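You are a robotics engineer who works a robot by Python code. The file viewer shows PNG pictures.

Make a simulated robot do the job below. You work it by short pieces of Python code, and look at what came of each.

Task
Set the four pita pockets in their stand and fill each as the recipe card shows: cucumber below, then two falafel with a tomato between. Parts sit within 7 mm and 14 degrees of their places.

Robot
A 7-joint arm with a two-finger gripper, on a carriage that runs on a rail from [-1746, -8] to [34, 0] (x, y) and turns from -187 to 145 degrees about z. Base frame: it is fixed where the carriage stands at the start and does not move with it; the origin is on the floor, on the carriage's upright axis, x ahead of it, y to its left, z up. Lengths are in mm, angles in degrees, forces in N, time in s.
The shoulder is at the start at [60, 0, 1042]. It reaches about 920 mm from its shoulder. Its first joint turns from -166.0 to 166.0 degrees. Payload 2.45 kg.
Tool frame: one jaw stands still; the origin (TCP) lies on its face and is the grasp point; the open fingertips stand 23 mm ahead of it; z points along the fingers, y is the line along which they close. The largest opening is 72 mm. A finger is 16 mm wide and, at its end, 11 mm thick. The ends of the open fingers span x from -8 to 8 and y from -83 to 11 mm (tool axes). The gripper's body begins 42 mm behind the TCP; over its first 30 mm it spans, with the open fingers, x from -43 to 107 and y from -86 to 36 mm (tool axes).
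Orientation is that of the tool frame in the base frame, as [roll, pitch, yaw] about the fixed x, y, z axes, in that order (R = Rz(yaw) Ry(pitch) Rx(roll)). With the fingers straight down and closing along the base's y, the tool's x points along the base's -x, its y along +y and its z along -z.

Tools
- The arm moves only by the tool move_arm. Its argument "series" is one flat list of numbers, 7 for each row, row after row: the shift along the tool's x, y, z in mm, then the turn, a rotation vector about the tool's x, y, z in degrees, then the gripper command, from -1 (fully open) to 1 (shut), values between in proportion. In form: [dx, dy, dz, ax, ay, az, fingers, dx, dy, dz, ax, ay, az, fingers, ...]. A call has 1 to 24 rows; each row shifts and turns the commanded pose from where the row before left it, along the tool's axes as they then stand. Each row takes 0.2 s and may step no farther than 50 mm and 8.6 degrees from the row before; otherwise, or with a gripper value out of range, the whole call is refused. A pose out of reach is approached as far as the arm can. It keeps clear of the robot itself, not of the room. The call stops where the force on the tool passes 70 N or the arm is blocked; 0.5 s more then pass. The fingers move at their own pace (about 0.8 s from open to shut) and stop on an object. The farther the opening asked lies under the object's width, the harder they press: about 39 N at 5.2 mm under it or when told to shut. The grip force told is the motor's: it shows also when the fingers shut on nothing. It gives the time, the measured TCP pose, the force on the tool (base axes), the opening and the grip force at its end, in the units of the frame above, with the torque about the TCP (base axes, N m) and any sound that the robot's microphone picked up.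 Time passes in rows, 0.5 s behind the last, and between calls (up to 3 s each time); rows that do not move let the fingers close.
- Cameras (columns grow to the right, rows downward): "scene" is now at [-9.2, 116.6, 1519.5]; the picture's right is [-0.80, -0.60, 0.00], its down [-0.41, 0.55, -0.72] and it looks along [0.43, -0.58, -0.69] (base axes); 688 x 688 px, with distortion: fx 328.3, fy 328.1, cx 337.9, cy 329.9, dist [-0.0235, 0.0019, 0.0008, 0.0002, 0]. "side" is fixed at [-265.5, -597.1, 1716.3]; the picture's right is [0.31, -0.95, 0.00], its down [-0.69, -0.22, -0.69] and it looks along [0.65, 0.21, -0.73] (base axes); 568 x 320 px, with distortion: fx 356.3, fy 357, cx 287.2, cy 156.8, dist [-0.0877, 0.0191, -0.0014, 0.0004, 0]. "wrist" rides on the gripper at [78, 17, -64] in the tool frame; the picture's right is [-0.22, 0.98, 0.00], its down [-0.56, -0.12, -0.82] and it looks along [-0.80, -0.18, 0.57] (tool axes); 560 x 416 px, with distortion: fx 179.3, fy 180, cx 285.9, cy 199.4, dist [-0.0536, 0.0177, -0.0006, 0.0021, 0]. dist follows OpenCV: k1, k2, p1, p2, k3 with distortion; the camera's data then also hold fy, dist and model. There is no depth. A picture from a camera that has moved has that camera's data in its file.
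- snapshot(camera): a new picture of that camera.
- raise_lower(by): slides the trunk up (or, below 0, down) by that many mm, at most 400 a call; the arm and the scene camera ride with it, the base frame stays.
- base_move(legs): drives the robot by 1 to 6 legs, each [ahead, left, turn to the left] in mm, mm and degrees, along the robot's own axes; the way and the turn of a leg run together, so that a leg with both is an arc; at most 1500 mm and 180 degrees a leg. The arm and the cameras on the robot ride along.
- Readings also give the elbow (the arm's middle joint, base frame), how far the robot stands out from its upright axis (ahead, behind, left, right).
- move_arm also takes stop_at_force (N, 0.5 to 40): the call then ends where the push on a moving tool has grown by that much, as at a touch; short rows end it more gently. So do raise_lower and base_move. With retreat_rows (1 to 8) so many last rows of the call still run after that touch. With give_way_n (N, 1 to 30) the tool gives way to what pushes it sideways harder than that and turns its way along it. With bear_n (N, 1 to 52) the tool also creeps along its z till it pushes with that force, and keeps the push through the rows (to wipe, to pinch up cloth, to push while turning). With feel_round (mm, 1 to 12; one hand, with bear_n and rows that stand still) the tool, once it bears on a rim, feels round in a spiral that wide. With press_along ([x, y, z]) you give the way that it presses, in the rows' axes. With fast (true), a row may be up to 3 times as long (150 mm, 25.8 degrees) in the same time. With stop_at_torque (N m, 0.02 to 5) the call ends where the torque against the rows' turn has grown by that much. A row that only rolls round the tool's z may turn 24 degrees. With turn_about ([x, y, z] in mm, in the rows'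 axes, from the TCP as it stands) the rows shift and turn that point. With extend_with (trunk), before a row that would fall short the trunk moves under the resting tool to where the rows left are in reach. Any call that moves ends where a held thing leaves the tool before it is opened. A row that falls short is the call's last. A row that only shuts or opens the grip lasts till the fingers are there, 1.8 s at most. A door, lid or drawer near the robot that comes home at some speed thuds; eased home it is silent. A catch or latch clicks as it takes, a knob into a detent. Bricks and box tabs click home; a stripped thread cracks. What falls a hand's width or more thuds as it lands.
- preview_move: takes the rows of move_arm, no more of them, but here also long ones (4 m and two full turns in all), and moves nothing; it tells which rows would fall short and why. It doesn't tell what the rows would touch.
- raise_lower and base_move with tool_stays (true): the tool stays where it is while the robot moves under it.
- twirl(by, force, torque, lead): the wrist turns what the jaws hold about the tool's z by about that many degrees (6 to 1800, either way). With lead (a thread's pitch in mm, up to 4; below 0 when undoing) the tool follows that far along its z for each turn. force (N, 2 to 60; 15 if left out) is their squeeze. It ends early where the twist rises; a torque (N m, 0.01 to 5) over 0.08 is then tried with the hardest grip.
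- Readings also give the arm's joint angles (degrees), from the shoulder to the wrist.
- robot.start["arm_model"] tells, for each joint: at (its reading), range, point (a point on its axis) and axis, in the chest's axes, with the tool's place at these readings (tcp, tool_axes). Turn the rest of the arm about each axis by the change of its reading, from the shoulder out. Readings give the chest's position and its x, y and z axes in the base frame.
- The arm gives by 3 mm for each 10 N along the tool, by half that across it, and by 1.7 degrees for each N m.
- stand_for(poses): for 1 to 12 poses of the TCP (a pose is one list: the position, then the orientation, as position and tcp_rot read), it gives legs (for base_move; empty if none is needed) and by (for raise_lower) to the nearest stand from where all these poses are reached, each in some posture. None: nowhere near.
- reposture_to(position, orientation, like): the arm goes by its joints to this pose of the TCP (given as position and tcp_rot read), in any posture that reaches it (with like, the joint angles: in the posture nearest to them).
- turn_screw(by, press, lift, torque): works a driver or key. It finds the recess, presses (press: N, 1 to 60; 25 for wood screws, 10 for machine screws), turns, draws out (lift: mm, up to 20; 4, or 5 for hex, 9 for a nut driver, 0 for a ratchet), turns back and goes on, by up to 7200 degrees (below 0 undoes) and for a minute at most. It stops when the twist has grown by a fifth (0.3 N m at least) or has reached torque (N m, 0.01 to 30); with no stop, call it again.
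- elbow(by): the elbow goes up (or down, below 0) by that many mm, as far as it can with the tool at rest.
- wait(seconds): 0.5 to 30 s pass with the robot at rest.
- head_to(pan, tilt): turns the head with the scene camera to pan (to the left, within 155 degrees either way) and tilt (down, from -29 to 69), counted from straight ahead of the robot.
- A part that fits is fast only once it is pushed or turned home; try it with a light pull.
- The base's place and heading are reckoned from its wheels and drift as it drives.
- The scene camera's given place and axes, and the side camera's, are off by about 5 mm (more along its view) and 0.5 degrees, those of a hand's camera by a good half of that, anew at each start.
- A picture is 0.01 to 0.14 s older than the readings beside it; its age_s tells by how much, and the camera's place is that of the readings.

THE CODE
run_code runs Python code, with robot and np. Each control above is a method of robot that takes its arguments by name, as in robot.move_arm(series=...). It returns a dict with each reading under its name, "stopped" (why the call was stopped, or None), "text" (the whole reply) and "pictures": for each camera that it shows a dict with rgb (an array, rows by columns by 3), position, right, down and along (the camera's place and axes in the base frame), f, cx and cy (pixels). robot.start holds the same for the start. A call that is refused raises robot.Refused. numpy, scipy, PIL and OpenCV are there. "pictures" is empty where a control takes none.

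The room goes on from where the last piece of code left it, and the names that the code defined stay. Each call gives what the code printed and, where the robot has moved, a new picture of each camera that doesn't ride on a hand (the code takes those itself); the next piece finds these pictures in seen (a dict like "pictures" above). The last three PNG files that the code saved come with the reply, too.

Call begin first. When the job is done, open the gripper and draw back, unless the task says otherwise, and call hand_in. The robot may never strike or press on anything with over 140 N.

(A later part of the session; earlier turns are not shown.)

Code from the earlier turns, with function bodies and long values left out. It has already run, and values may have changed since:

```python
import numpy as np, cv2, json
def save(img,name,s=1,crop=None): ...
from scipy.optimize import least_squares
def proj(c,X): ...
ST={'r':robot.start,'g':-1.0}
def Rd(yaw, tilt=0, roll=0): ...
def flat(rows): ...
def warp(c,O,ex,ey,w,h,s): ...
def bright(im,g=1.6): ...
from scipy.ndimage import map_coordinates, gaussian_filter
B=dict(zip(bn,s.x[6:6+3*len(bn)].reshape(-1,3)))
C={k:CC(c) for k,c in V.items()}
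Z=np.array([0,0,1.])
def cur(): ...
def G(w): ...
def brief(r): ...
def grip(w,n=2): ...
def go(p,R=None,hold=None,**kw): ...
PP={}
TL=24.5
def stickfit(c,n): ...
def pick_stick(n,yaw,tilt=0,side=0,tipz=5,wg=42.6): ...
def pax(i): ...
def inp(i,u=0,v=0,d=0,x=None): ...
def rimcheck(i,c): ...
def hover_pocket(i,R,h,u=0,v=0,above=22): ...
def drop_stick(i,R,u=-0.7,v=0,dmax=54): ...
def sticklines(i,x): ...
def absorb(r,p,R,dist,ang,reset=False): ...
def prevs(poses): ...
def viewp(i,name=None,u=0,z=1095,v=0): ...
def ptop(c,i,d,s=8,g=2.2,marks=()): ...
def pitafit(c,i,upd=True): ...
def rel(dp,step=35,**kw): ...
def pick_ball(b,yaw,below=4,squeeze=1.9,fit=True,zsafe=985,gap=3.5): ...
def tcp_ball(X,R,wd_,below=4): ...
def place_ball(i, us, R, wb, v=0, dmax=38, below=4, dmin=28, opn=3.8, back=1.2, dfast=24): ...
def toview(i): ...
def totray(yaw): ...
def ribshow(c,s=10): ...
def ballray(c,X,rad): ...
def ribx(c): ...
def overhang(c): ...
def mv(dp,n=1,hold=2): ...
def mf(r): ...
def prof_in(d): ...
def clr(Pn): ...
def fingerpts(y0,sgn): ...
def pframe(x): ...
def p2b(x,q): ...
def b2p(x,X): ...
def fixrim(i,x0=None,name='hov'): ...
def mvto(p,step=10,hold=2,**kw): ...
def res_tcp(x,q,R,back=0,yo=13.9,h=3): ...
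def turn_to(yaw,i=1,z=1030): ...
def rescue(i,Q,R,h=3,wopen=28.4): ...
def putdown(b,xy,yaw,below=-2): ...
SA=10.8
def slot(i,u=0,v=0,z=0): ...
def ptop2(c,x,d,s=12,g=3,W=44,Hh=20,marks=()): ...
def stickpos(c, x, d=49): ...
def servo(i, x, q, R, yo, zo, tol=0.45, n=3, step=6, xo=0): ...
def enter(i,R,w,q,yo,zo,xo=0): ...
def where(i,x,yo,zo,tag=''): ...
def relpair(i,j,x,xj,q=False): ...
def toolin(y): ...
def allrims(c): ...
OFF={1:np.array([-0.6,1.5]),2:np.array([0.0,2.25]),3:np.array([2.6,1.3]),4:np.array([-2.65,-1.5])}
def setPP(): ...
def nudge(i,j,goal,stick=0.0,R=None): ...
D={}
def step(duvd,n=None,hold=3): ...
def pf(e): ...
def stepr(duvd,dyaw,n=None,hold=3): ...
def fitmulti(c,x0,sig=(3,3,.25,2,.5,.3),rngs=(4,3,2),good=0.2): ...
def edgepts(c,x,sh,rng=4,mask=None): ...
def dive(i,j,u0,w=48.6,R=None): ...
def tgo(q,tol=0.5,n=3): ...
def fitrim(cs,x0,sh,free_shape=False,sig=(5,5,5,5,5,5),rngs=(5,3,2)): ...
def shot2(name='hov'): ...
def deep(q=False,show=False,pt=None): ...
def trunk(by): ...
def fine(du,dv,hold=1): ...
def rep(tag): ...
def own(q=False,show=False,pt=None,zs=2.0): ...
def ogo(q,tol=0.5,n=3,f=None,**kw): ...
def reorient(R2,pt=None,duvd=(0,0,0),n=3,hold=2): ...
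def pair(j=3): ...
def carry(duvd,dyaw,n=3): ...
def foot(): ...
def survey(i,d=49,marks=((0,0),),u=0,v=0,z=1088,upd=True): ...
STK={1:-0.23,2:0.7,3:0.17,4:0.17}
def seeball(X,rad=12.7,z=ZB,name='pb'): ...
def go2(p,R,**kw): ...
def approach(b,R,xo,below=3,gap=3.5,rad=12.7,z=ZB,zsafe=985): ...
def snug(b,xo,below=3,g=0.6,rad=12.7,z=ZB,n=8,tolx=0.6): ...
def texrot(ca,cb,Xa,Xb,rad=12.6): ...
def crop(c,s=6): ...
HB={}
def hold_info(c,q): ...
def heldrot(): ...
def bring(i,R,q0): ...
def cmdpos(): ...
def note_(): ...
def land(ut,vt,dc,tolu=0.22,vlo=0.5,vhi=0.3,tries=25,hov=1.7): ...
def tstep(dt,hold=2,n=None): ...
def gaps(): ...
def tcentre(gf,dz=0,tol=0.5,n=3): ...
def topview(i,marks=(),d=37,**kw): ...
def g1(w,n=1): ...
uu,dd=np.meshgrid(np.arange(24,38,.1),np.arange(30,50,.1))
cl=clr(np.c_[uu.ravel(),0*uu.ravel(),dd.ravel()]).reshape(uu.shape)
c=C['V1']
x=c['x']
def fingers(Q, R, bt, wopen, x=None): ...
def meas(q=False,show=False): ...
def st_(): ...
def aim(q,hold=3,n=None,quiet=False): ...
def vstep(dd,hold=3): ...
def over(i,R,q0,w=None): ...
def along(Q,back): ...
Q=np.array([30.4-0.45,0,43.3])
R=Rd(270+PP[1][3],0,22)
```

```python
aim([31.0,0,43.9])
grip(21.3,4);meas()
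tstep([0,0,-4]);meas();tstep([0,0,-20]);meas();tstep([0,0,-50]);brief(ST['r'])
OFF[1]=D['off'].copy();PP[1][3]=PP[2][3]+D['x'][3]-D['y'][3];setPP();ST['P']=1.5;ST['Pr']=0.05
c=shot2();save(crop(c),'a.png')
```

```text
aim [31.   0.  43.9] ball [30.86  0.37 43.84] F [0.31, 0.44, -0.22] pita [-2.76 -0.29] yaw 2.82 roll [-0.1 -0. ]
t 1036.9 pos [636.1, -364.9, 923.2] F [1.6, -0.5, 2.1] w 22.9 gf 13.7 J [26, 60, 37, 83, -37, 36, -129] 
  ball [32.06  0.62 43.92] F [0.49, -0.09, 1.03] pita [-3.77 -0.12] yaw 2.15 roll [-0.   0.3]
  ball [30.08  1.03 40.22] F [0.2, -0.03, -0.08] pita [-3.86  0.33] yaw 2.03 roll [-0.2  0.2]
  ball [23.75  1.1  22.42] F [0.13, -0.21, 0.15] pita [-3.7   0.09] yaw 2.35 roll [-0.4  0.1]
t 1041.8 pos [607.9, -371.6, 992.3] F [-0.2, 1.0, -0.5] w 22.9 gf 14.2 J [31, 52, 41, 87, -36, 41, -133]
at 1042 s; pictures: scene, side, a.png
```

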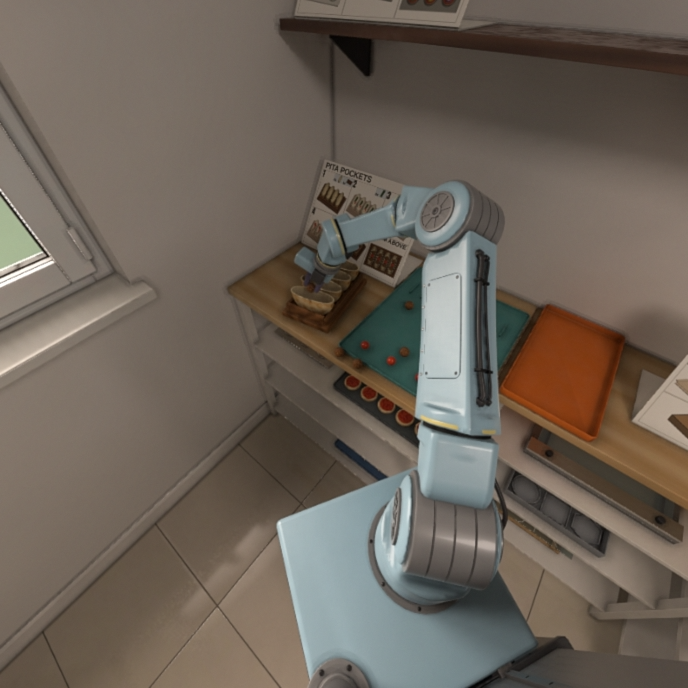

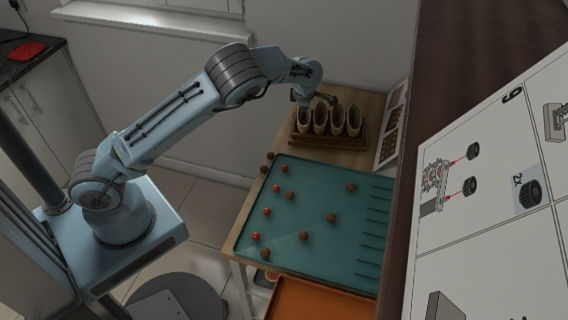

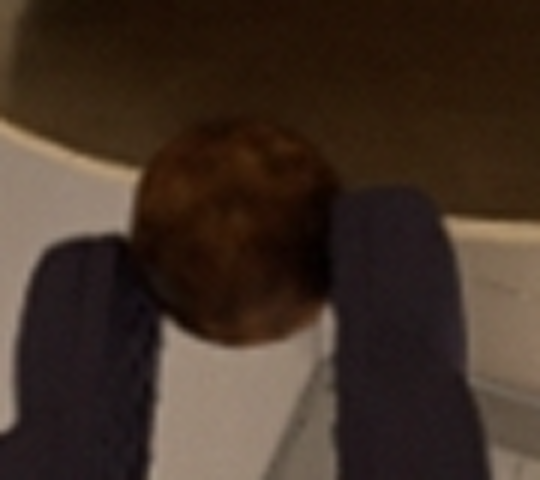

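```python
putdown('f4',(385,-510),280,below=-5)
c,Y,q=approach('f4',Rd(280),0);ca=snug('f4',0)
r=g1(22.0);w0=r['width']
for k in range(4):
    g1(w0+0.7);g1(22.0)
```

```text
t 1049.0 pos [374.3, -509.4, 904.4] F [0.1, 1.1, 0.4] w 22.9 gf 13.6 J [45, 54, 27, 93, -46, 48, -145] STOP stopped in row 11: the force on the tool changed by as much as was asked; the commanded pose now lies on the row's line, as far along as the tool got
   err [0.58 2.59 3.9 ] [0.1  0.02 0.1 ]
t 1050.1 pos [374.2, -509.4, 904.4] F [0.5, -0.2, 0.6] w 32.9 gf 0.2 J [45, 54, 27, 93, -46, 48, -145] 
f4 [ 382.99 -509.74  875.4 ] 13.334295037451868 72
f4 seen [ 381.35 -507.99  874.8 ] r 13.53 72
   [  1.26 -16.64  39.05] 13.45 69
   [  0.18 -17.26  21.18] 13.56 51 None
   ball in tool [  0.15 -17.31  21.18] 13.56 51
   ball in tool [ -0.03 -14.32  21.57] 13.44 52
   ball in tool [ -0.45 -12.7   21.61] 13.44 55
   ball in tool [  0.26 -14.34  21.59] 13.45 51
   ball in tool [ -0.15 -12.95  21.74] 13.53 53
ask 22.0 dt 0.7 w 23.6 gf 11.1
ask 24.3 dt 0.8 w 24.2 gf 0.1
ask 22.0 dt 0.5 w 23.7 gf 10.1
ask 24.3 dt 0.9 w 24.5 gf 0.0
ask 22.0 dt 0.8 w 23.7 gf 10.8
ask 24.3 dt 0.9 w 24.3 gf 0.1
ask 22.0 dt 0.6 w 23.4 gf 12.7
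ask 24.3 dt 0.8 w 24.2 gf 0.8
ask 22.0 dt 0.9 w 23.4 gf 10.3
at 1066 s; pictures: scene, side
```

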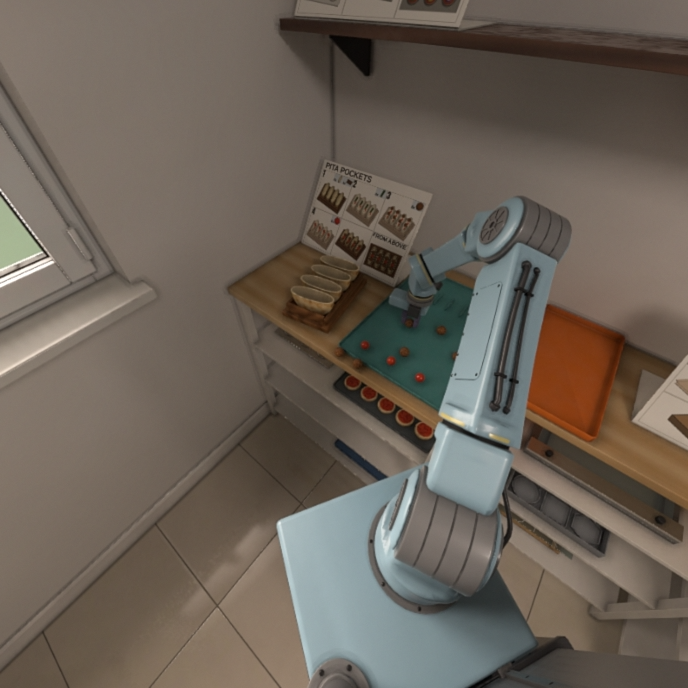

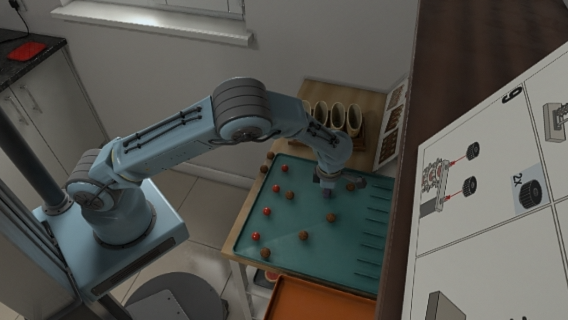

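```python
g1(28);g1(20.8)
for k in range(5):
    g1(24.5);g1(20.8)
g1(28);g1(20.8);g1(28);g1(20.8);g1(27.0);g1(20.8);g1(26.0)
```

```text
ask 28 dt 0.6 w 27.5 gf 0.1
ask 20.8 dt 0.8 w 23.2 gf 17.2
ask 24.5 dt 0.9 w 24.9 gf 0.2
ask 20.8 dt 0.8 w 22.9 gf 21.1
ask 24.5 dt 0.9 w 24.8 gf 0.5
ask 20.8 dt 0.8 w 23.4 gf 20.9
ask 24.5 dt 0.9 w 24.0 gf 1.6
ask 20.8 dt 0.6 w 22.9 gf 19.5
ask 24.5 dt 0.9 w 24.0 gf 1.0
ask 20.8 dt 0.6 w 23.0 gf 19.6
ask 24.5 dt 0.8 w 24.4 gf 0.1
ask 20.8 dt 1.0 w 23.2 gf 19.9
ask 28 dt 0.7 w 28.4 gf 0.6
ask 20.8 dt 0.4 w 23.2 gf 18.8
ask 28 dt 0.8 w 28.5 gf 0.0
ask 20.8 dt 0.8 w 23.4 gf 18.2
ask 27.0 dt 0.7 w 27.0 gf 0.5
ask 20.8 dt 0.8 w 23.2 gf 20.5
ask 26.0 dt 0.8 w 26.2 gf 0.1
at 1080 s; pictures: scene, side
```

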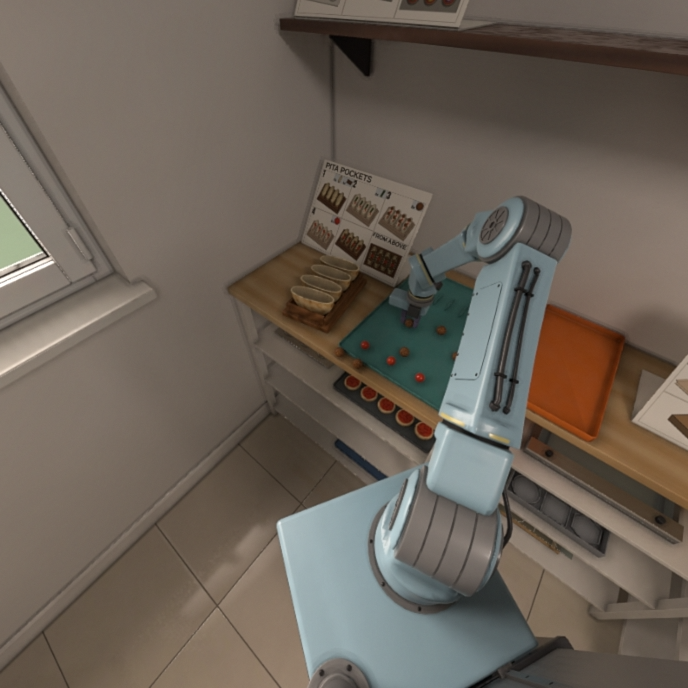

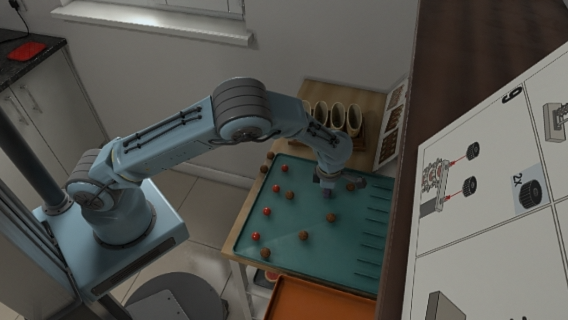

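```python
g1(33);tstep([0,2.5,0]);tstep([0,0,-50]);ST['P']=1.5
c,Y,q,r_,n=seeball(B['f4']);B['f4']=Y;print(Y)
ZB=874.4
go([450,-450,1020],Rd(280),q=True)
def closeview(i,d=20,u=0,R=None):
    R=Rd(270+PP[i][3]) if R is None else R
    t=p2b(PP[i],[u,56.2,d])-R@[0,-17,TL];return t,R
def stickends(c,y,show=None,d=49,W=34):
    o,M=pframe(y);s=10;im=warp(c,p2b(y,[-W,12,d]),M[:,0],-M[:,1],2*W,24,s).astype(float)
    if show is not None:
        v=bright(im.astype(np.uint8),3.5)
        for u in range(-30,31,1): cv2.line(v,(int((u+W)*s),0),(int((u+W)*s),6 if u%5 else 14),(0,255,255),1)
        show.append(v)
    g=im[12*s-35:12*s+35].mean(0);lum=g[:,1];f=gaussian_filter((g[:,1]-g[:,0])/(g[:,1]+g[:,0]+4),2);gr=np.gradient(f);n=len(f)
    a=np.argmax(gr[:n//2]);b=n//2+np.argmin(gr[n//2:]);return np.round([a/s-W,b/s-W,(a+b)/2/s-W],2),lum
t,R=closeview(1,d=-25);go2(t+[-10,10,20],R,w=48.6);go2(t,R);t,R=closeview(1,d=40);go2(t,R)
c=shot2();y,e,m=fitmulti(c,PP[1],sig=(4,4,2,2,.3,.3),rngs=(14,6,3,2));print(y,e,m,b2p(y,c['position']))
sh=[];o,lum=stickends(c,y,sh);print(o);save(sh[0],'a.png',1.6);save(bright(c['rgb'],1.6),'w.png',1.5)
```

```text
ask 33 dt 0.6 w 33.3 gf 0.0
[ 381.36 -509.51  874.8 ]
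   err [-2.67 -1.42 -0.54] [ 0.03  0.11 -0.08]
[ 627.87 -366.89  946.45   13.98    0.01    0.41] 0.184167432839036 69 [-32.98 -29.19 -47.15]
[-29.7  17.1  -6.3]
at 1089 s; pictures: scene, side, a.png, w.png
```

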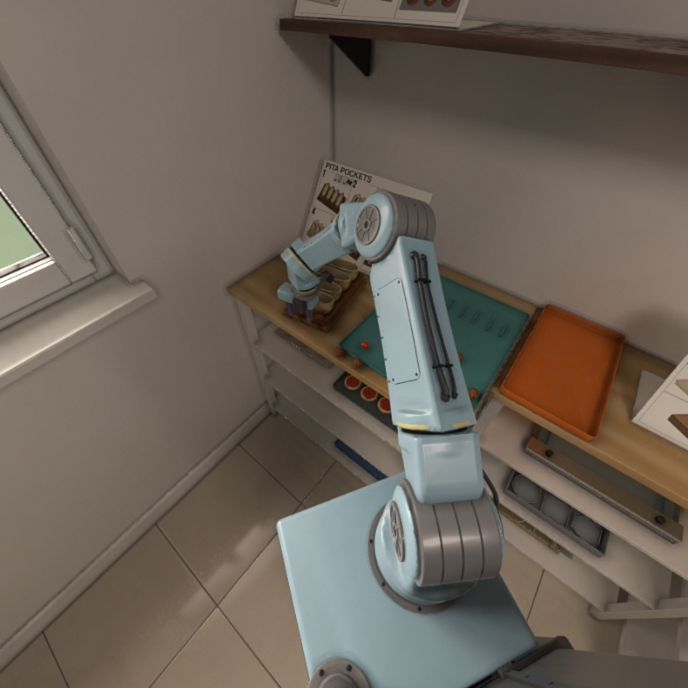

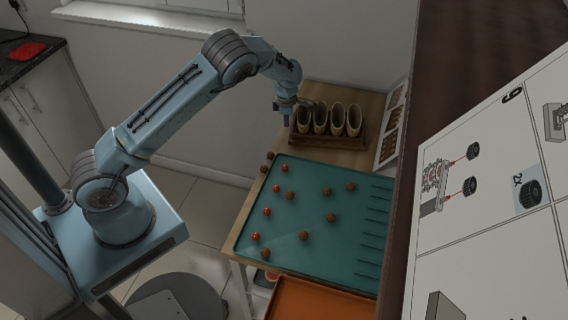

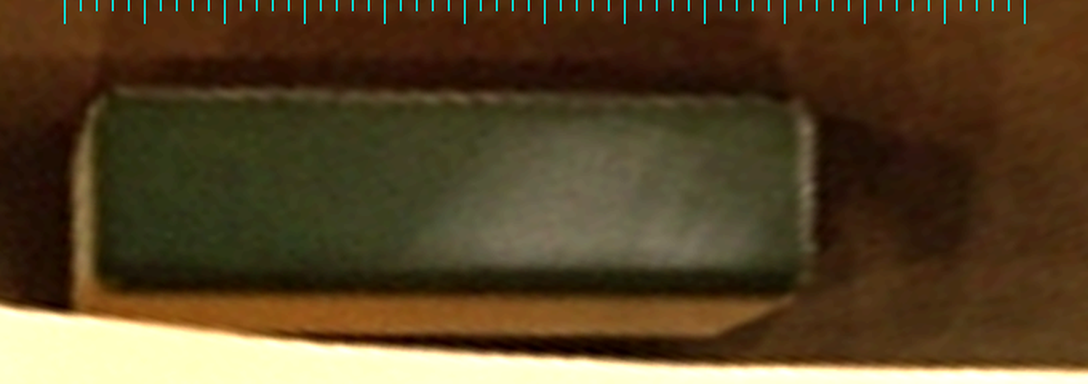

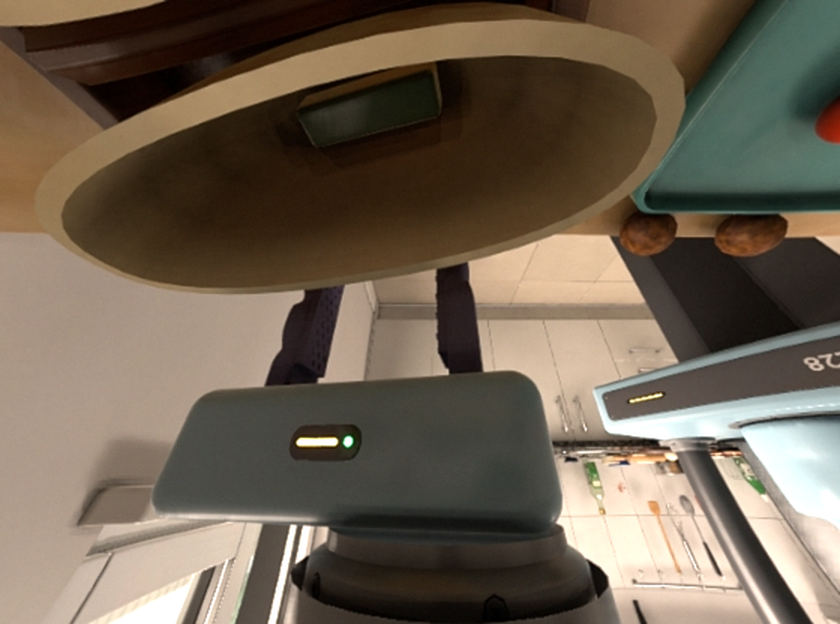

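```python
rel(65*Z,q=True)
PP[1][3]=SA+2.7;R=Rd(270+PP[1][3]);HB['bt']=np.array([0,-2,TL])
over(1,R,[-6,0,-20],w=4)
for d in (10,30,42,46,47.5,48.5,49.2,49.8):
    aim([-6,-0.4,d])
    if D['F'][2]>0.7:break
sh=[];o,lum=stickends(C['hov'],D['y'],sh);print('stick 2',o);save(sh[0],'a.png',1.6)
```

```text
aim [-6.  -0.4 10. ] ball [-6.47 -3.21  9.74] F [0.41, -0.1, -0.07] pita [-3.59  0.02] yaw 2.43 roll [-0.4 -0. ]
  aim [-6.  -0.4 30. ] ball [-4.24 -0.9  28.99] F [0.36, -0.04, -0.17] pita [-3.93  0.07] yaw 2.26 roll [-0.3 -0.1]
  aim [-6.  -0.4 42. ] ball [-4.08 -1.06 42.4 ] F [-0.05, -0.12, 0.07] pita [-4.08  0.12] yaw 1.86 roll [-0.2 -0.1]
  aim [-6.  -0.4 46. ] ball [-5.18 -0.8  45.66] F [0.08, -0.29, 0.42] pita [-4.27  0.23] yaw 1.67 roll [-0.1 -0.2]
  aim [-6.  -0.4 47.5] ball [-6.38 -0.44 46.57] F [-0.14, -0.18, -0.02] pita [-4.32  0.29] yaw 1.59 roll [-0.2 -0.2]
  aim [-6.  -0.4 48.5] ball [-6.42 -0.17 47.22] F [0.85, -0.31, 1.79] pita [-3.7  -0.46] yaw 2.53 roll [-0.2 -0.1]
stick 2 [-22.7  23.5   0.4]
at 1101 s; pictures: scene, side, a.png
```

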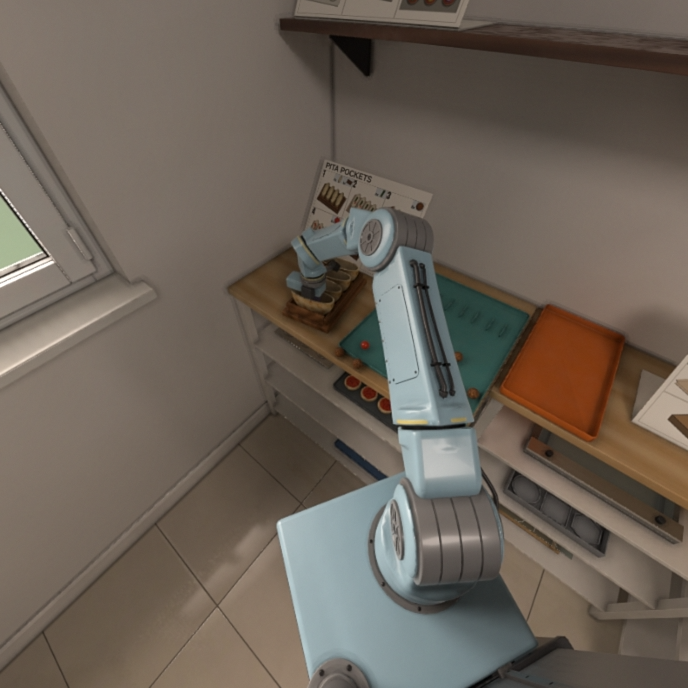

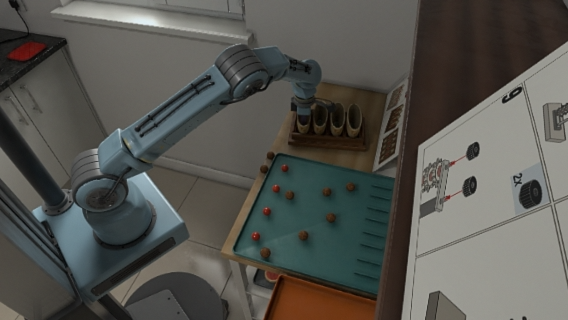

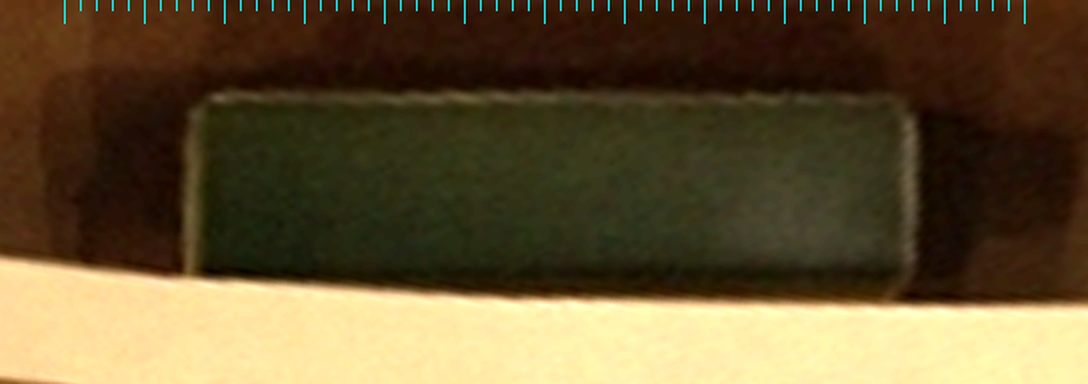

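```python
for k in range(4):
    dz=0.5 if D['F'][2]<1.2 else (0.2 if D['F'][2]<2 else -0.3)
    step([1.4,0,dz],n=2,hold=3)
    try: meas()
    except AssertionError: print('guard',D['tx'],D['F']);break
```

```text
ball [-5.29  0.88 47.58] F [0.01, -0.29, 0.44] pita [-3.27 -0.47] yaw 2.99 roll [-0.2 -0.1]
  ball [-5.16  0.71 47.84] F [-0.54, 0.9, 2.47] pita [-3.15 -0.86] yaw 3.27 roll [-0.1 -0.1]
  ball [-3.1   1.48 48.34] F [0.01, -0.13, 0.12] pita [-3.11 -0.75] yaw 3.22 roll [-0.2 -0.1]
  ball [-2.19  1.84 48.87] F [0.04, 0.05, 0.78] pita [-3.07 -0.73] yaw 3.17 roll [-0.2 -0.1]
at 1105 s; pictures: scene, side
```

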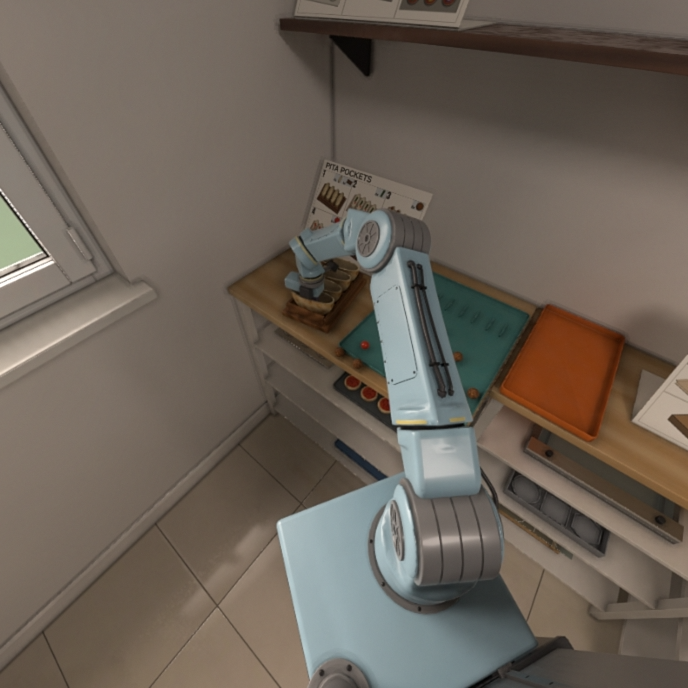

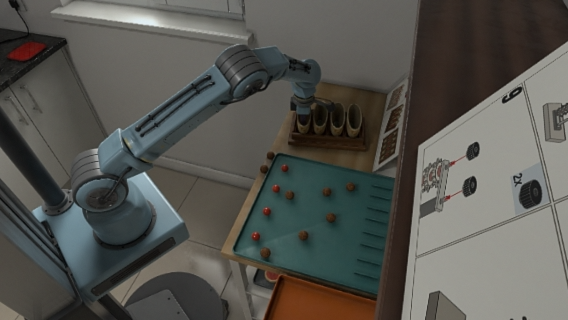

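```python
aim([-2.5,0,40]);grip(50,3);HB['bt']=np.array([0,-25,TL]);meas();D['ks']=[];note_()
for d in (44,47,48.2,49.6,51):
    aim([-2.6,-0.4,d])
    if D['F'][2]>0.9:break
```

```text
aim [-2.5  0.  40. ] ball [-3.68  2.35 39.59] F [-0.42, 0.37, -0.03] pita [-3.14 -0.8 ] yaw 3.13 roll [-0.4 -0.1]
t 1107.4 pos [622.5, -366.8, 929.9] F [-0.7, -0.9, 0.2] w 49.5 gf 0.0 J [16, 60, 29, 72, -48, 63, -132] 
  ball [11.29 -0.12 39.57] F [-0.29, -0.02, 0.1] pita [4.8  2.78] yaw -1.18 roll [-0.5 -0.1]
  aim [-2.6 -0.4 44. ] ball [-1.76 -1.13 44.09] F [0.13, -0.32, -0.05] pita [5.06 2.93] yaw -1.15 roll [-0.3 -0.1]
  aim [-2.6 -0.4 47. ] ball [-3.03 -0.8  46.78] F [0.21, -0.08, 0.12] pita [5.11 2.95] yaw -1.14 roll [-0.3 -0.1]
  aim [-2.6 -0.4 48.2] ball [-2.98 -0.77 48.19] F [0.22, 0.05, -0.28] pita [5.18 2.93] yaw -1.08 roll [-0.2 -0. ]
  aim [-2.6 -0.4 49.6] ball [-3.33 -1.58 49.62] F [0.11, 0.2, -0.07] pita [4.55 3.32] yaw 1.14 roll [-0.3 -0. ]
  aim [-2.6 -0.4 51. ] ball [-2.39 -1.14 50.59] F [0.4, 0.14, -0.07] pita [4.51 3.42] yaw 1.10 roll [-0.2 -0. ]
at 1113 s; pictures: scene, side
```

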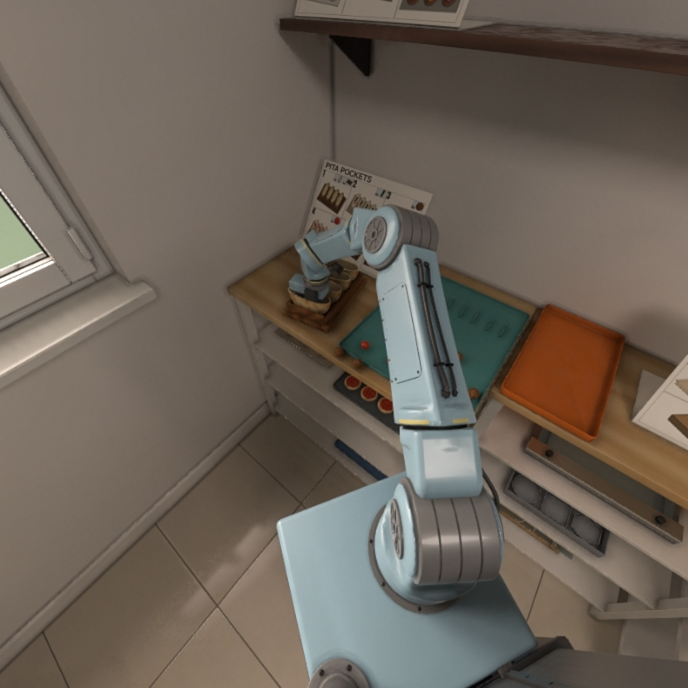

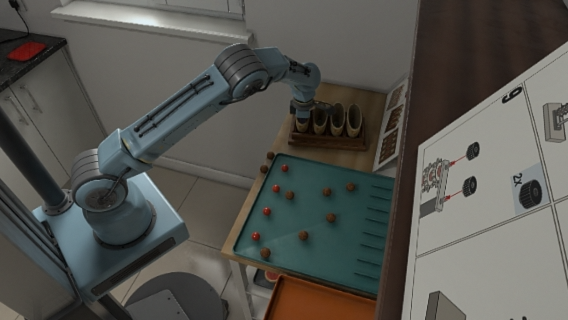

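```python
def deepr(): deep(q=True);print('  tool',D['tx'].round(2),st_(),'foot v %.2f'%(D['off'][1]+65*np.sin(np.radians(D['x'][4]-D['y'][4]+0.2))))
deepr();stepr(np.array([-0.6,-0.6,52.3])-D['tx'],-2.2);deepr()
stepr([-1.6,-1.2,0],-0.4);deepr()
stepr([-1.5,-1.2,0],0);deepr()
```

```text
tool [-2.62 -1.13 50.6 ] F [0.4, 0.14, -0.07] pita [4.54 3.4 ] yaw 1.13 roll [-0.3  0. ] foot v 3.34
  tool [-0.51 -0.25 52.38] F [0.13, -0.2, -0.06] pita [4.44 3.27] yaw 0.73 roll [-0.3  0. ] foot v 3.11
  tool [-1.4  -0.85 53.42] F [-0.17, -0.17, 0.32] pita [4.42 3.16] yaw 0.72 roll [-0.3 -0. ] foot v 3.03
  tool [-2.54 -1.49 52.21] F [0.2, -0.01, 0.38] pita [3.6  2.89] yaw 0.72 roll [-0.3 -0. ] foot v 2.79
at 1116 s; pictures: scene, side
```

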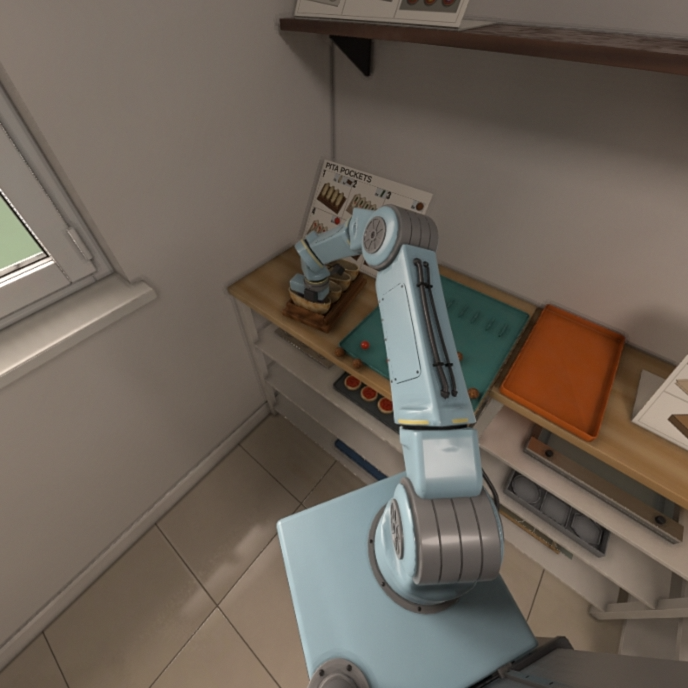

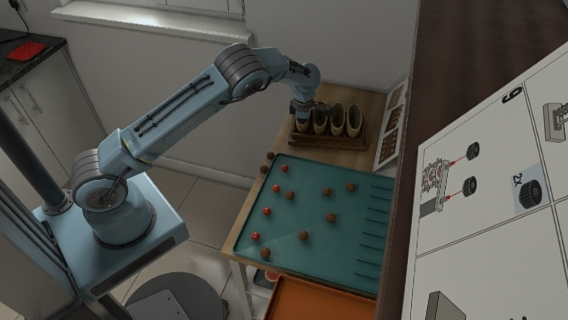

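```python
stepr([-1.5,-1.3,0.3],-0.3);deepr()
if D['off'][0]>1.0: stepr([-min(1.5,D['off'][0]-0.6),-0.9,0.2],0);deepr()
```

```text
tool [-0.51  1.14 54.3 ] F [0.43, 0.82, 1.5] pita [ 0.24 -1.41] yaw 0.63 roll [ 1.6 -2.3] foot v 0.66
at 1117 s; pictures: scene, side
```

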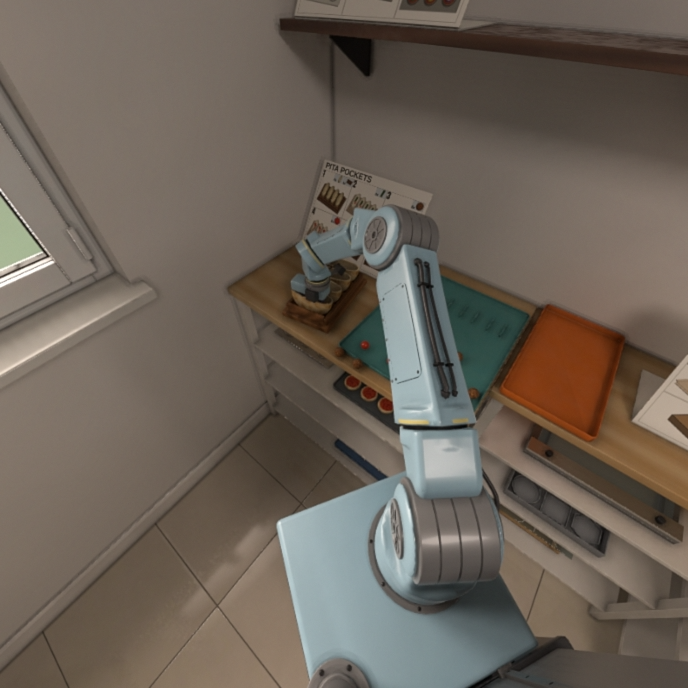

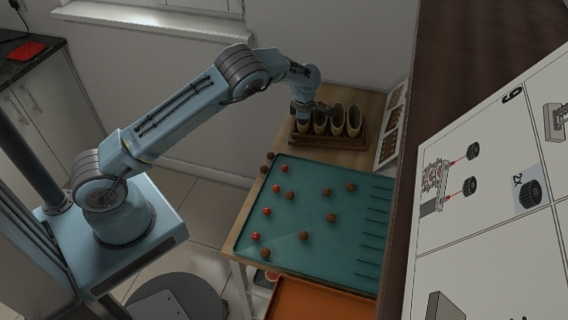

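```python
stepr([-0.4,-0.2,-1.1],0);deepr()
```

```text
tool [-2.77 -1.41 51.93] F [0.01, 0.36, 0.78] pita [1.46 0.69] yaw 0.39 roll [-0.3  0. ] foot v 0.62
at 1118 s; pictures: scene, side
```

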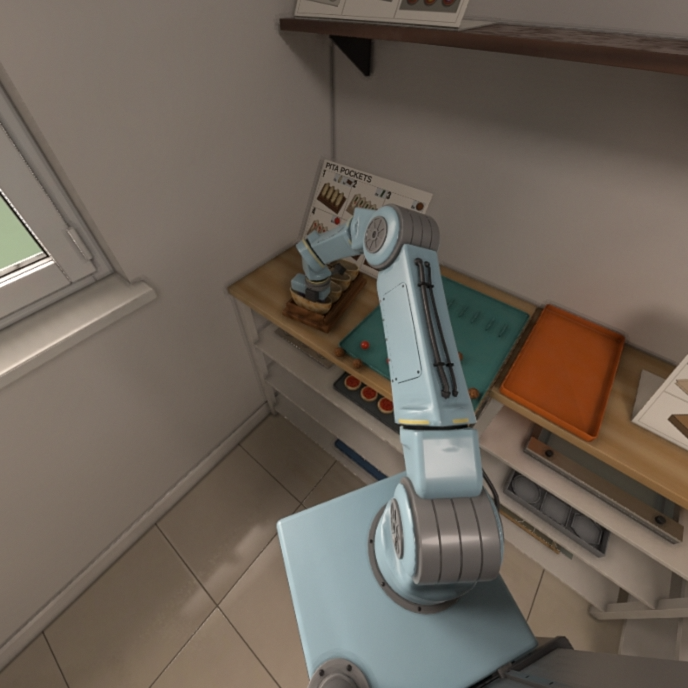

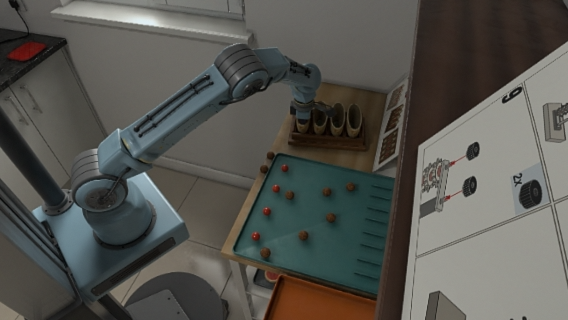

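```python
stepr(np.array([-0.3,-0.4,51.0])-D['tx'],0);deepr()
for k in range(4):
    if D['tx'][0]>1.1:break
    stepr([min(1.0,1.4-D['tx'][0]),(-0.4-D['tx'][1])*0.5,(51.2-D['tx'][2])*0.5],0);deepr()
stepr([-1.3,0,-5],0);deepr();OFF[1]=D['off'].copy();PP[1][3]=PP[2][3]+D['x'][3]-D['y'][3];setPP()
mv([0,0,72],6);ST['P']=1.5;ST['Pr']=0.05
def closeview(i,d=20,u=0,R=None):
    R=Rd(270+PP[i][3]) if R is None else R
    t=p2b(PP[i],[u,58,d])-R@[0,15,TL];return t,R
t,R=closeview(1,d=-25);go2(t,R);t,R=closeview(1,d=35);go2(t,R)
c=shot2();y,e,m=fitmulti(c,PP[1],sig=(4,4,2,2,.3,.3),rngs=(14,6,3,2));print(y,e,m,b2p(y,c['position']))
sh=[];o,lum=stickends(c,y,sh);print(o);save(sh[0],'a.png',1.6)
```

```text
tool [ 0.16 -0.9  50.52] F [-0.06, -0.1, 0.09] pita [1.45 0.87] yaw 0.40 roll [-0.2  0. ] foot v 0.90
  tool [ 1.22 -0.47 51.51] F [0.34, -0.08, -0.33] pita [1.36 0.92] yaw 0.22 roll [-0.2 -0. ] foot v 0.92
  tool [-0.78  0.51 47.53] F [0.01, 0.07, 0.07] pita [1.45 0.85] yaw 0.40 roll [-0.1  0. ] foot v 0.94
[ 631.08 -366.67  944.88   11.17    0.08   -0.01] 0.1733504614054827 50 [  1.83 -26.75 -54.35]
[-22.9  22.9   0. ]
at 1126 s; pictures: scene, side, a.png
```

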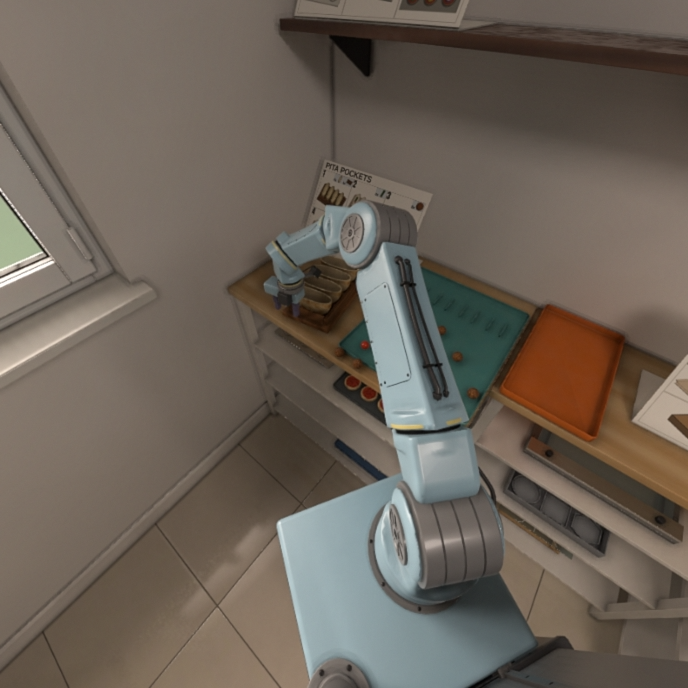

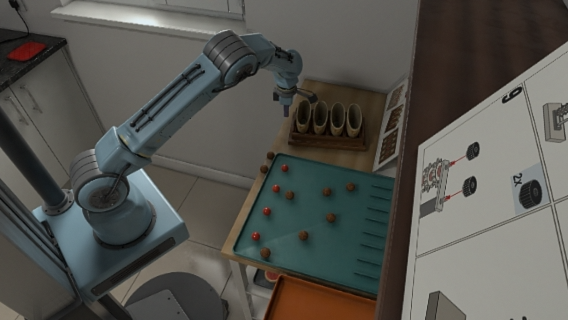

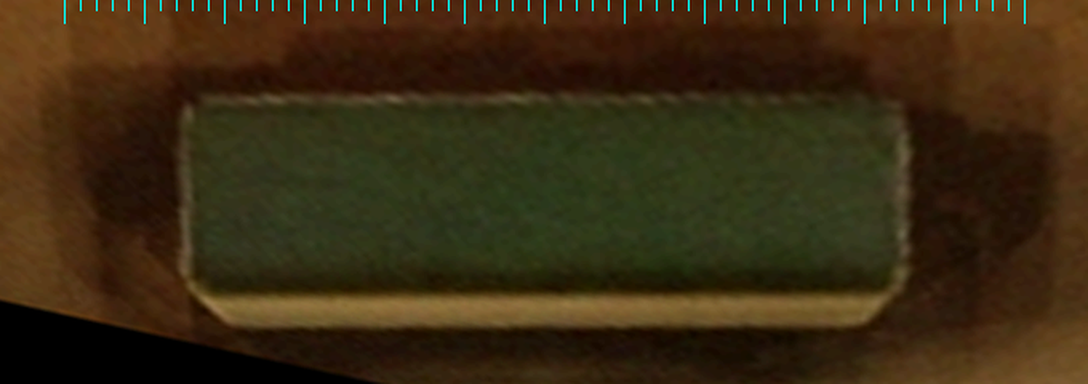

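```python
STK[1]=0.0
def pick2(b,R,xo,below=3,force=5.0,z=None):
    z=ZB if z is None else z
    c,Y,q=approach(b,R,xo,below,rad=12.4,z=z);ca=snug(b,xo,below,g=0.55,rad=12.4,z=z);Ya=ca['Y']
    r=grip(22.3,4);gf=np.mean([r['grasp_force']]+[g0()['grasp_force'] for k in range(2)]);assert gf>3
    wf=22.3+gf/7.5;grip(wf+4,3);r=grip(wf-force/7.5,4)
    cb,Yb,q,r_,n=seeball(Ya,12.4,z);print('free width %.2f'%wf,q,texrot(ca,cb,Ya,Yb));assert r['grasp_force']>2
    w=wf-0.05;HB.update(c=cb,bt=np.array([q[0],-w/2,q[2]]),ray=cb['ray'],w=w);print('held',HB['bt'])
    return np.hstack([crop(ca),crop(cb)])
def g0(n=1):
    r=robot.move_arm(series=flat([[0,0,0,0,0,0,ST['g']]]*n));ST['r']=r;return r
def bring(i,R,q0):
    rel(10*Z,step=5,q=True);rel(110*Z,q=True)
    t=p2b(PP[i],[q0[0],q0[1],-40])-R@HB['bt'];p,_=cur();go2([p[0],p[1],max(t[2]+5,1015)],cur()[1]);go2([t[0]-12,t[1]+10,max(t[2]+5,1015)],R);go2(t,R)
    D.update(i=i,j=i+1 if i<4 else 3,x=PP[i].copy(),y=PP[min(i+1,4)].copy());c=heldrot();own(pt=HB['bt'],q=True)
    if i<4: D['y']=PP[i+1].copy();D['y'][:3]+=D['x'][:3]-PP[i][:3]
    D['ks']=[];note_();return c
rel(65*Z,q=True);go([480,-450,1010],Rd(280),q=True)
RN=Rd(270+PP[1][3],8,-5)
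D['i']=1;print(fingers([-22,2.6,37],RN,np.array([-2.3,-12.4,TL-3]),24.8),fingers([-23.5,2.6,37],RN,np.array([-2.3,-12.4,TL-3]),31))
im=pick2('f4',RN,-2.3);save(im,'a.png')
```

```text
{'fix': (np.float64(2.0), array([-45.6,   8.1,  38.7]), 'lowest', np.float64(39.7)), 'mov': (np.float64(6.5), array([15.9, 13.7, -0.7]), 'lowest', np.float64(42.8))} {'fix': (np.float64(1.2), array([-47.1,   8.1,  38.7]), 'lowest', np.float64(39.7)), 'mov': (np.float64(6.2), array([20.6, 13.6, -0.1]), 'lowest', np.float64(43.3))}
f4 seen [ 384.06 -509.45  874.4 ] r 13.41 72
   [ -3.34 -15.39  39.46] 13.36 63
   [ -3.6  -13.27  21.44] 13.71 51 None
   ball in tool [ -3.59 -13.22  21.45] 13.77 51
   ball in tool [ -2.81 -13.11  21.4 ] 13.73 51
t 1135.0 pos [370.1, -510.3, 896.8] F [-0.5, -0.6, 0.2] w 23.5 gf 10.7 J [39, 52, 19, 97, -54, 40, -132] 
t 1136.6 pos [370.1, -510.3, 896.9] F [-0.4, 0.6, 0.4] w 27.5 gf 0.1 J [39, 52, 19, 97, -54, 40, -132] 
t 1138.0 pos [370.1, -510.3, 896.8] F [-0.1, 0.8, 0.1] w 23.5 gf 5.0 J [39, 52, 19, 97, -54, 40, -132] 
free width 23.66 [ -2.98 -12.71  21.41] (array([-1.2,  0.6,  0.1]), 0.93)
held [ -2.98 -11.8   21.41]
at 1138 s; pictures: scene, side, a.png
```

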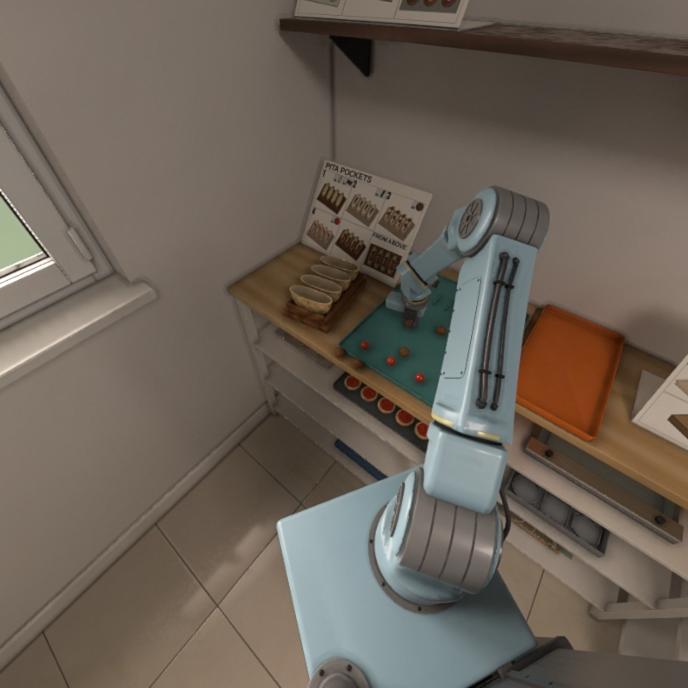

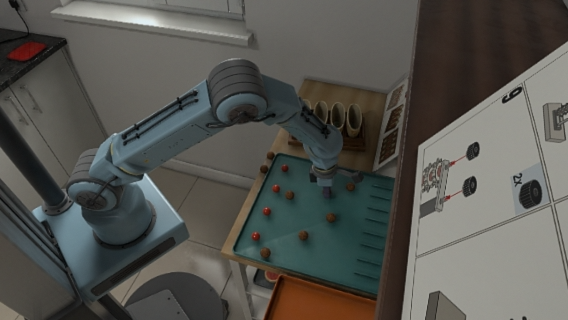

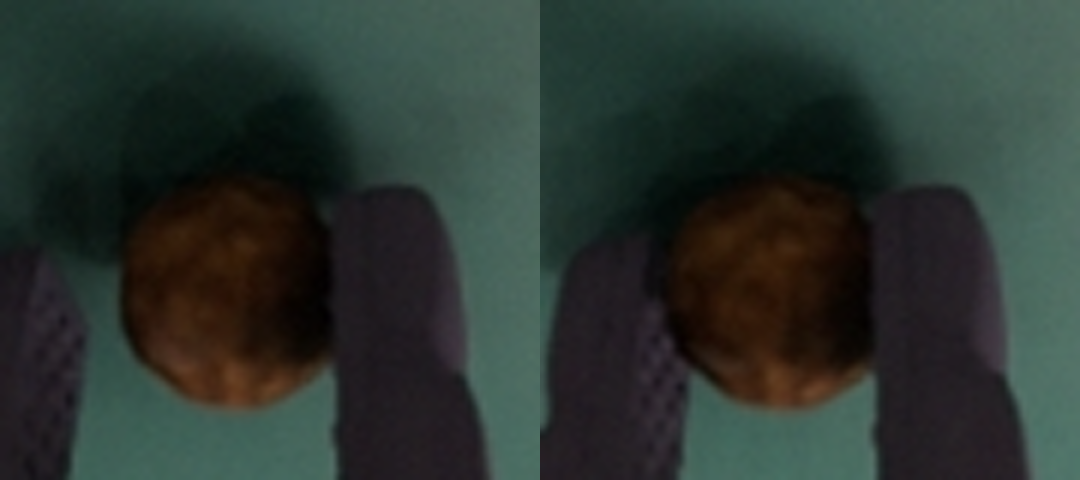

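```python
TH=np.linspace(0,2*np.pi,72,endpoint=False)
def outline(c,d,a):
    if '_rg' not in c:
        im=(c['rgb'].astype(float)/255)**2.2*255;c['_rg']=gaussian_filter(im[...,0]-im[...,1],0.5);c['_ch']=gaussian_filter((c['rgb'][...,0].astype(float)-c['rgb'][...,1])/(c['rgb'][...,:2].astype(float).sum(2)+10)*100,0.5)
    o=np.array(c['position']);e1=np.array(c['right'])-d*(d@c['right']);e1/=np.linalg.norm(e1);e2=np.cross(d,e1);out=np.full(72,np.nan);aa=np.linspace(0.75,1.25,101)*a
    for k,th in enumerate(TH):
        uv=proj(c,o+100*(np.cos(aa)[:,None]*d+np.sin(aa)[:,None]*(np.cos(th)*e1+np.sin(th)*e2)))
        ch=map_coordinates(c['_ch'],uv.T[::-1],order=1,mode='nearest')
        if ch[:15].mean()<8 or ch[-15:].max()>-8: continue
        v=map_coordinates(c['_rg'],uv.T[::-1],order=1,mode='nearest');j=np.argmax(ch<0)
        for it in range(2):
            lo=v[max(j-22,0):max(j-14,2)].mean();hi=v[min(j+14,98):j+22].mean();m=(lo+hi)/2;jj=np.where((v[:-1]>=m)&(v[1:]<m))[0]
            if not len(jj):j=None;break
            j=jj[np.argmin(np.abs(jj-j))]
        if j is not None: out[k]=aa[j]+(v[j]-m)/(v[j]-v[j+1])*(aa[1]-aa[0])
    return out,e1,e2
def ballfit(c,X,rad=13.0,tmpl=None):
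    o=np.array(c['position']);d=np.array(X,float)-o;L=np.linalg.norm(d);d/=L
    for it in range(4):
        r,e1,e2=outline(c,d,rad/L);r=r*L;res=r-(0 if tmpl is None else tmpl);m=np.isfinite(res);A=np.c_[np.cos(TH),np.sin(TH),np.ones(72)][m]
        s=least_squares(lambda x:np.r_[A@x-res[m],0 if tmpl is None else x[2]*1.0],[0,0,np.median(res[m])],loss='soft_l1',f_scale=0.3)
        d=d+(s.x[0]*e1+s.x[1]*e2)/L;d/=np.linalg.norm(d)
    return o,d,r,s.x[2],m.sum(),np.std(s.fun)
def see2(X,z,tmpl=None,rad=13.0,name='pb'):
    c=shot2(name);o,d,r,r0,n,e=ballfit(c,X,rad,tmpl);Y=o+d*(z-o[2])/d[2];p,R=c['tcp'];c['Y']=Y;c['r']=r;c['ray']=(R.T@(o-p),R.T@d);c['q']=R.T@(Y-p)
    print('   ball in tool',c['q'].round(2),'r %.2f n %d rms %.2f'%(r0,n,e));return c
cg=HB['c'];grip(40,3);tstep([0,7,0]);cr=see2(B['f4'],ZB);print(cr['r'].round(1))
o,d,r,r0,n,e=ballfit(cg,cg['Y'],tmpl=cr['r']);p,R=cg['tcp'];Y=o+d*(ZB-o[2])/d[2];print('in grip',R.T@(Y-p),r0,n,e)
save(np.hstack([crop(cr),crop(cg)]),'a.png');save(bright(cr['rgb'],1.3),'w.png',1.5)
```

```text
t 1139.0 pos [370.1, -510.3, 896.9] F [0.6, -0.3, 0.2] w 39.6 gf 0.0 J [39, 52, 19, 97, -54, 40, -132] 
   ball in tool [ -3.79 -19.48  21.31] r 13.55 n 72 rms 0.25
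[13.3 13.2 13.1 13.2 13.3 13.4 13.5 13.6 13.7 13.7 13.6 13.5 13.3 13.3 13.4 13.6 13.6 13.5 13.4 13.5 13.6 13.7 13.7 13.6 13.5 13.4 13.4 13.5 13.7 13.8 13.9
 13.9 13.9 13.9 13.7 13.5 13.5 13.5 13.6 13.5 13.4 13.5 13.4 13.5 13.6 13.7 13.7 13.5 13.3 13.4 12.9 13.2 13.2 13.  13.  13.3 13.6 13.7 14.2 14.  13.5 13.8
 13.9 13.8 13.8 13.8 13.8 13.9 13.9 13.9 13.6 13.4]
in grip [ -3.66 -12.71  21.32] 0.008549101321033026 40 0.16112406405880025
at 1140 s; pictures: scene, side, a.png, w.png
```

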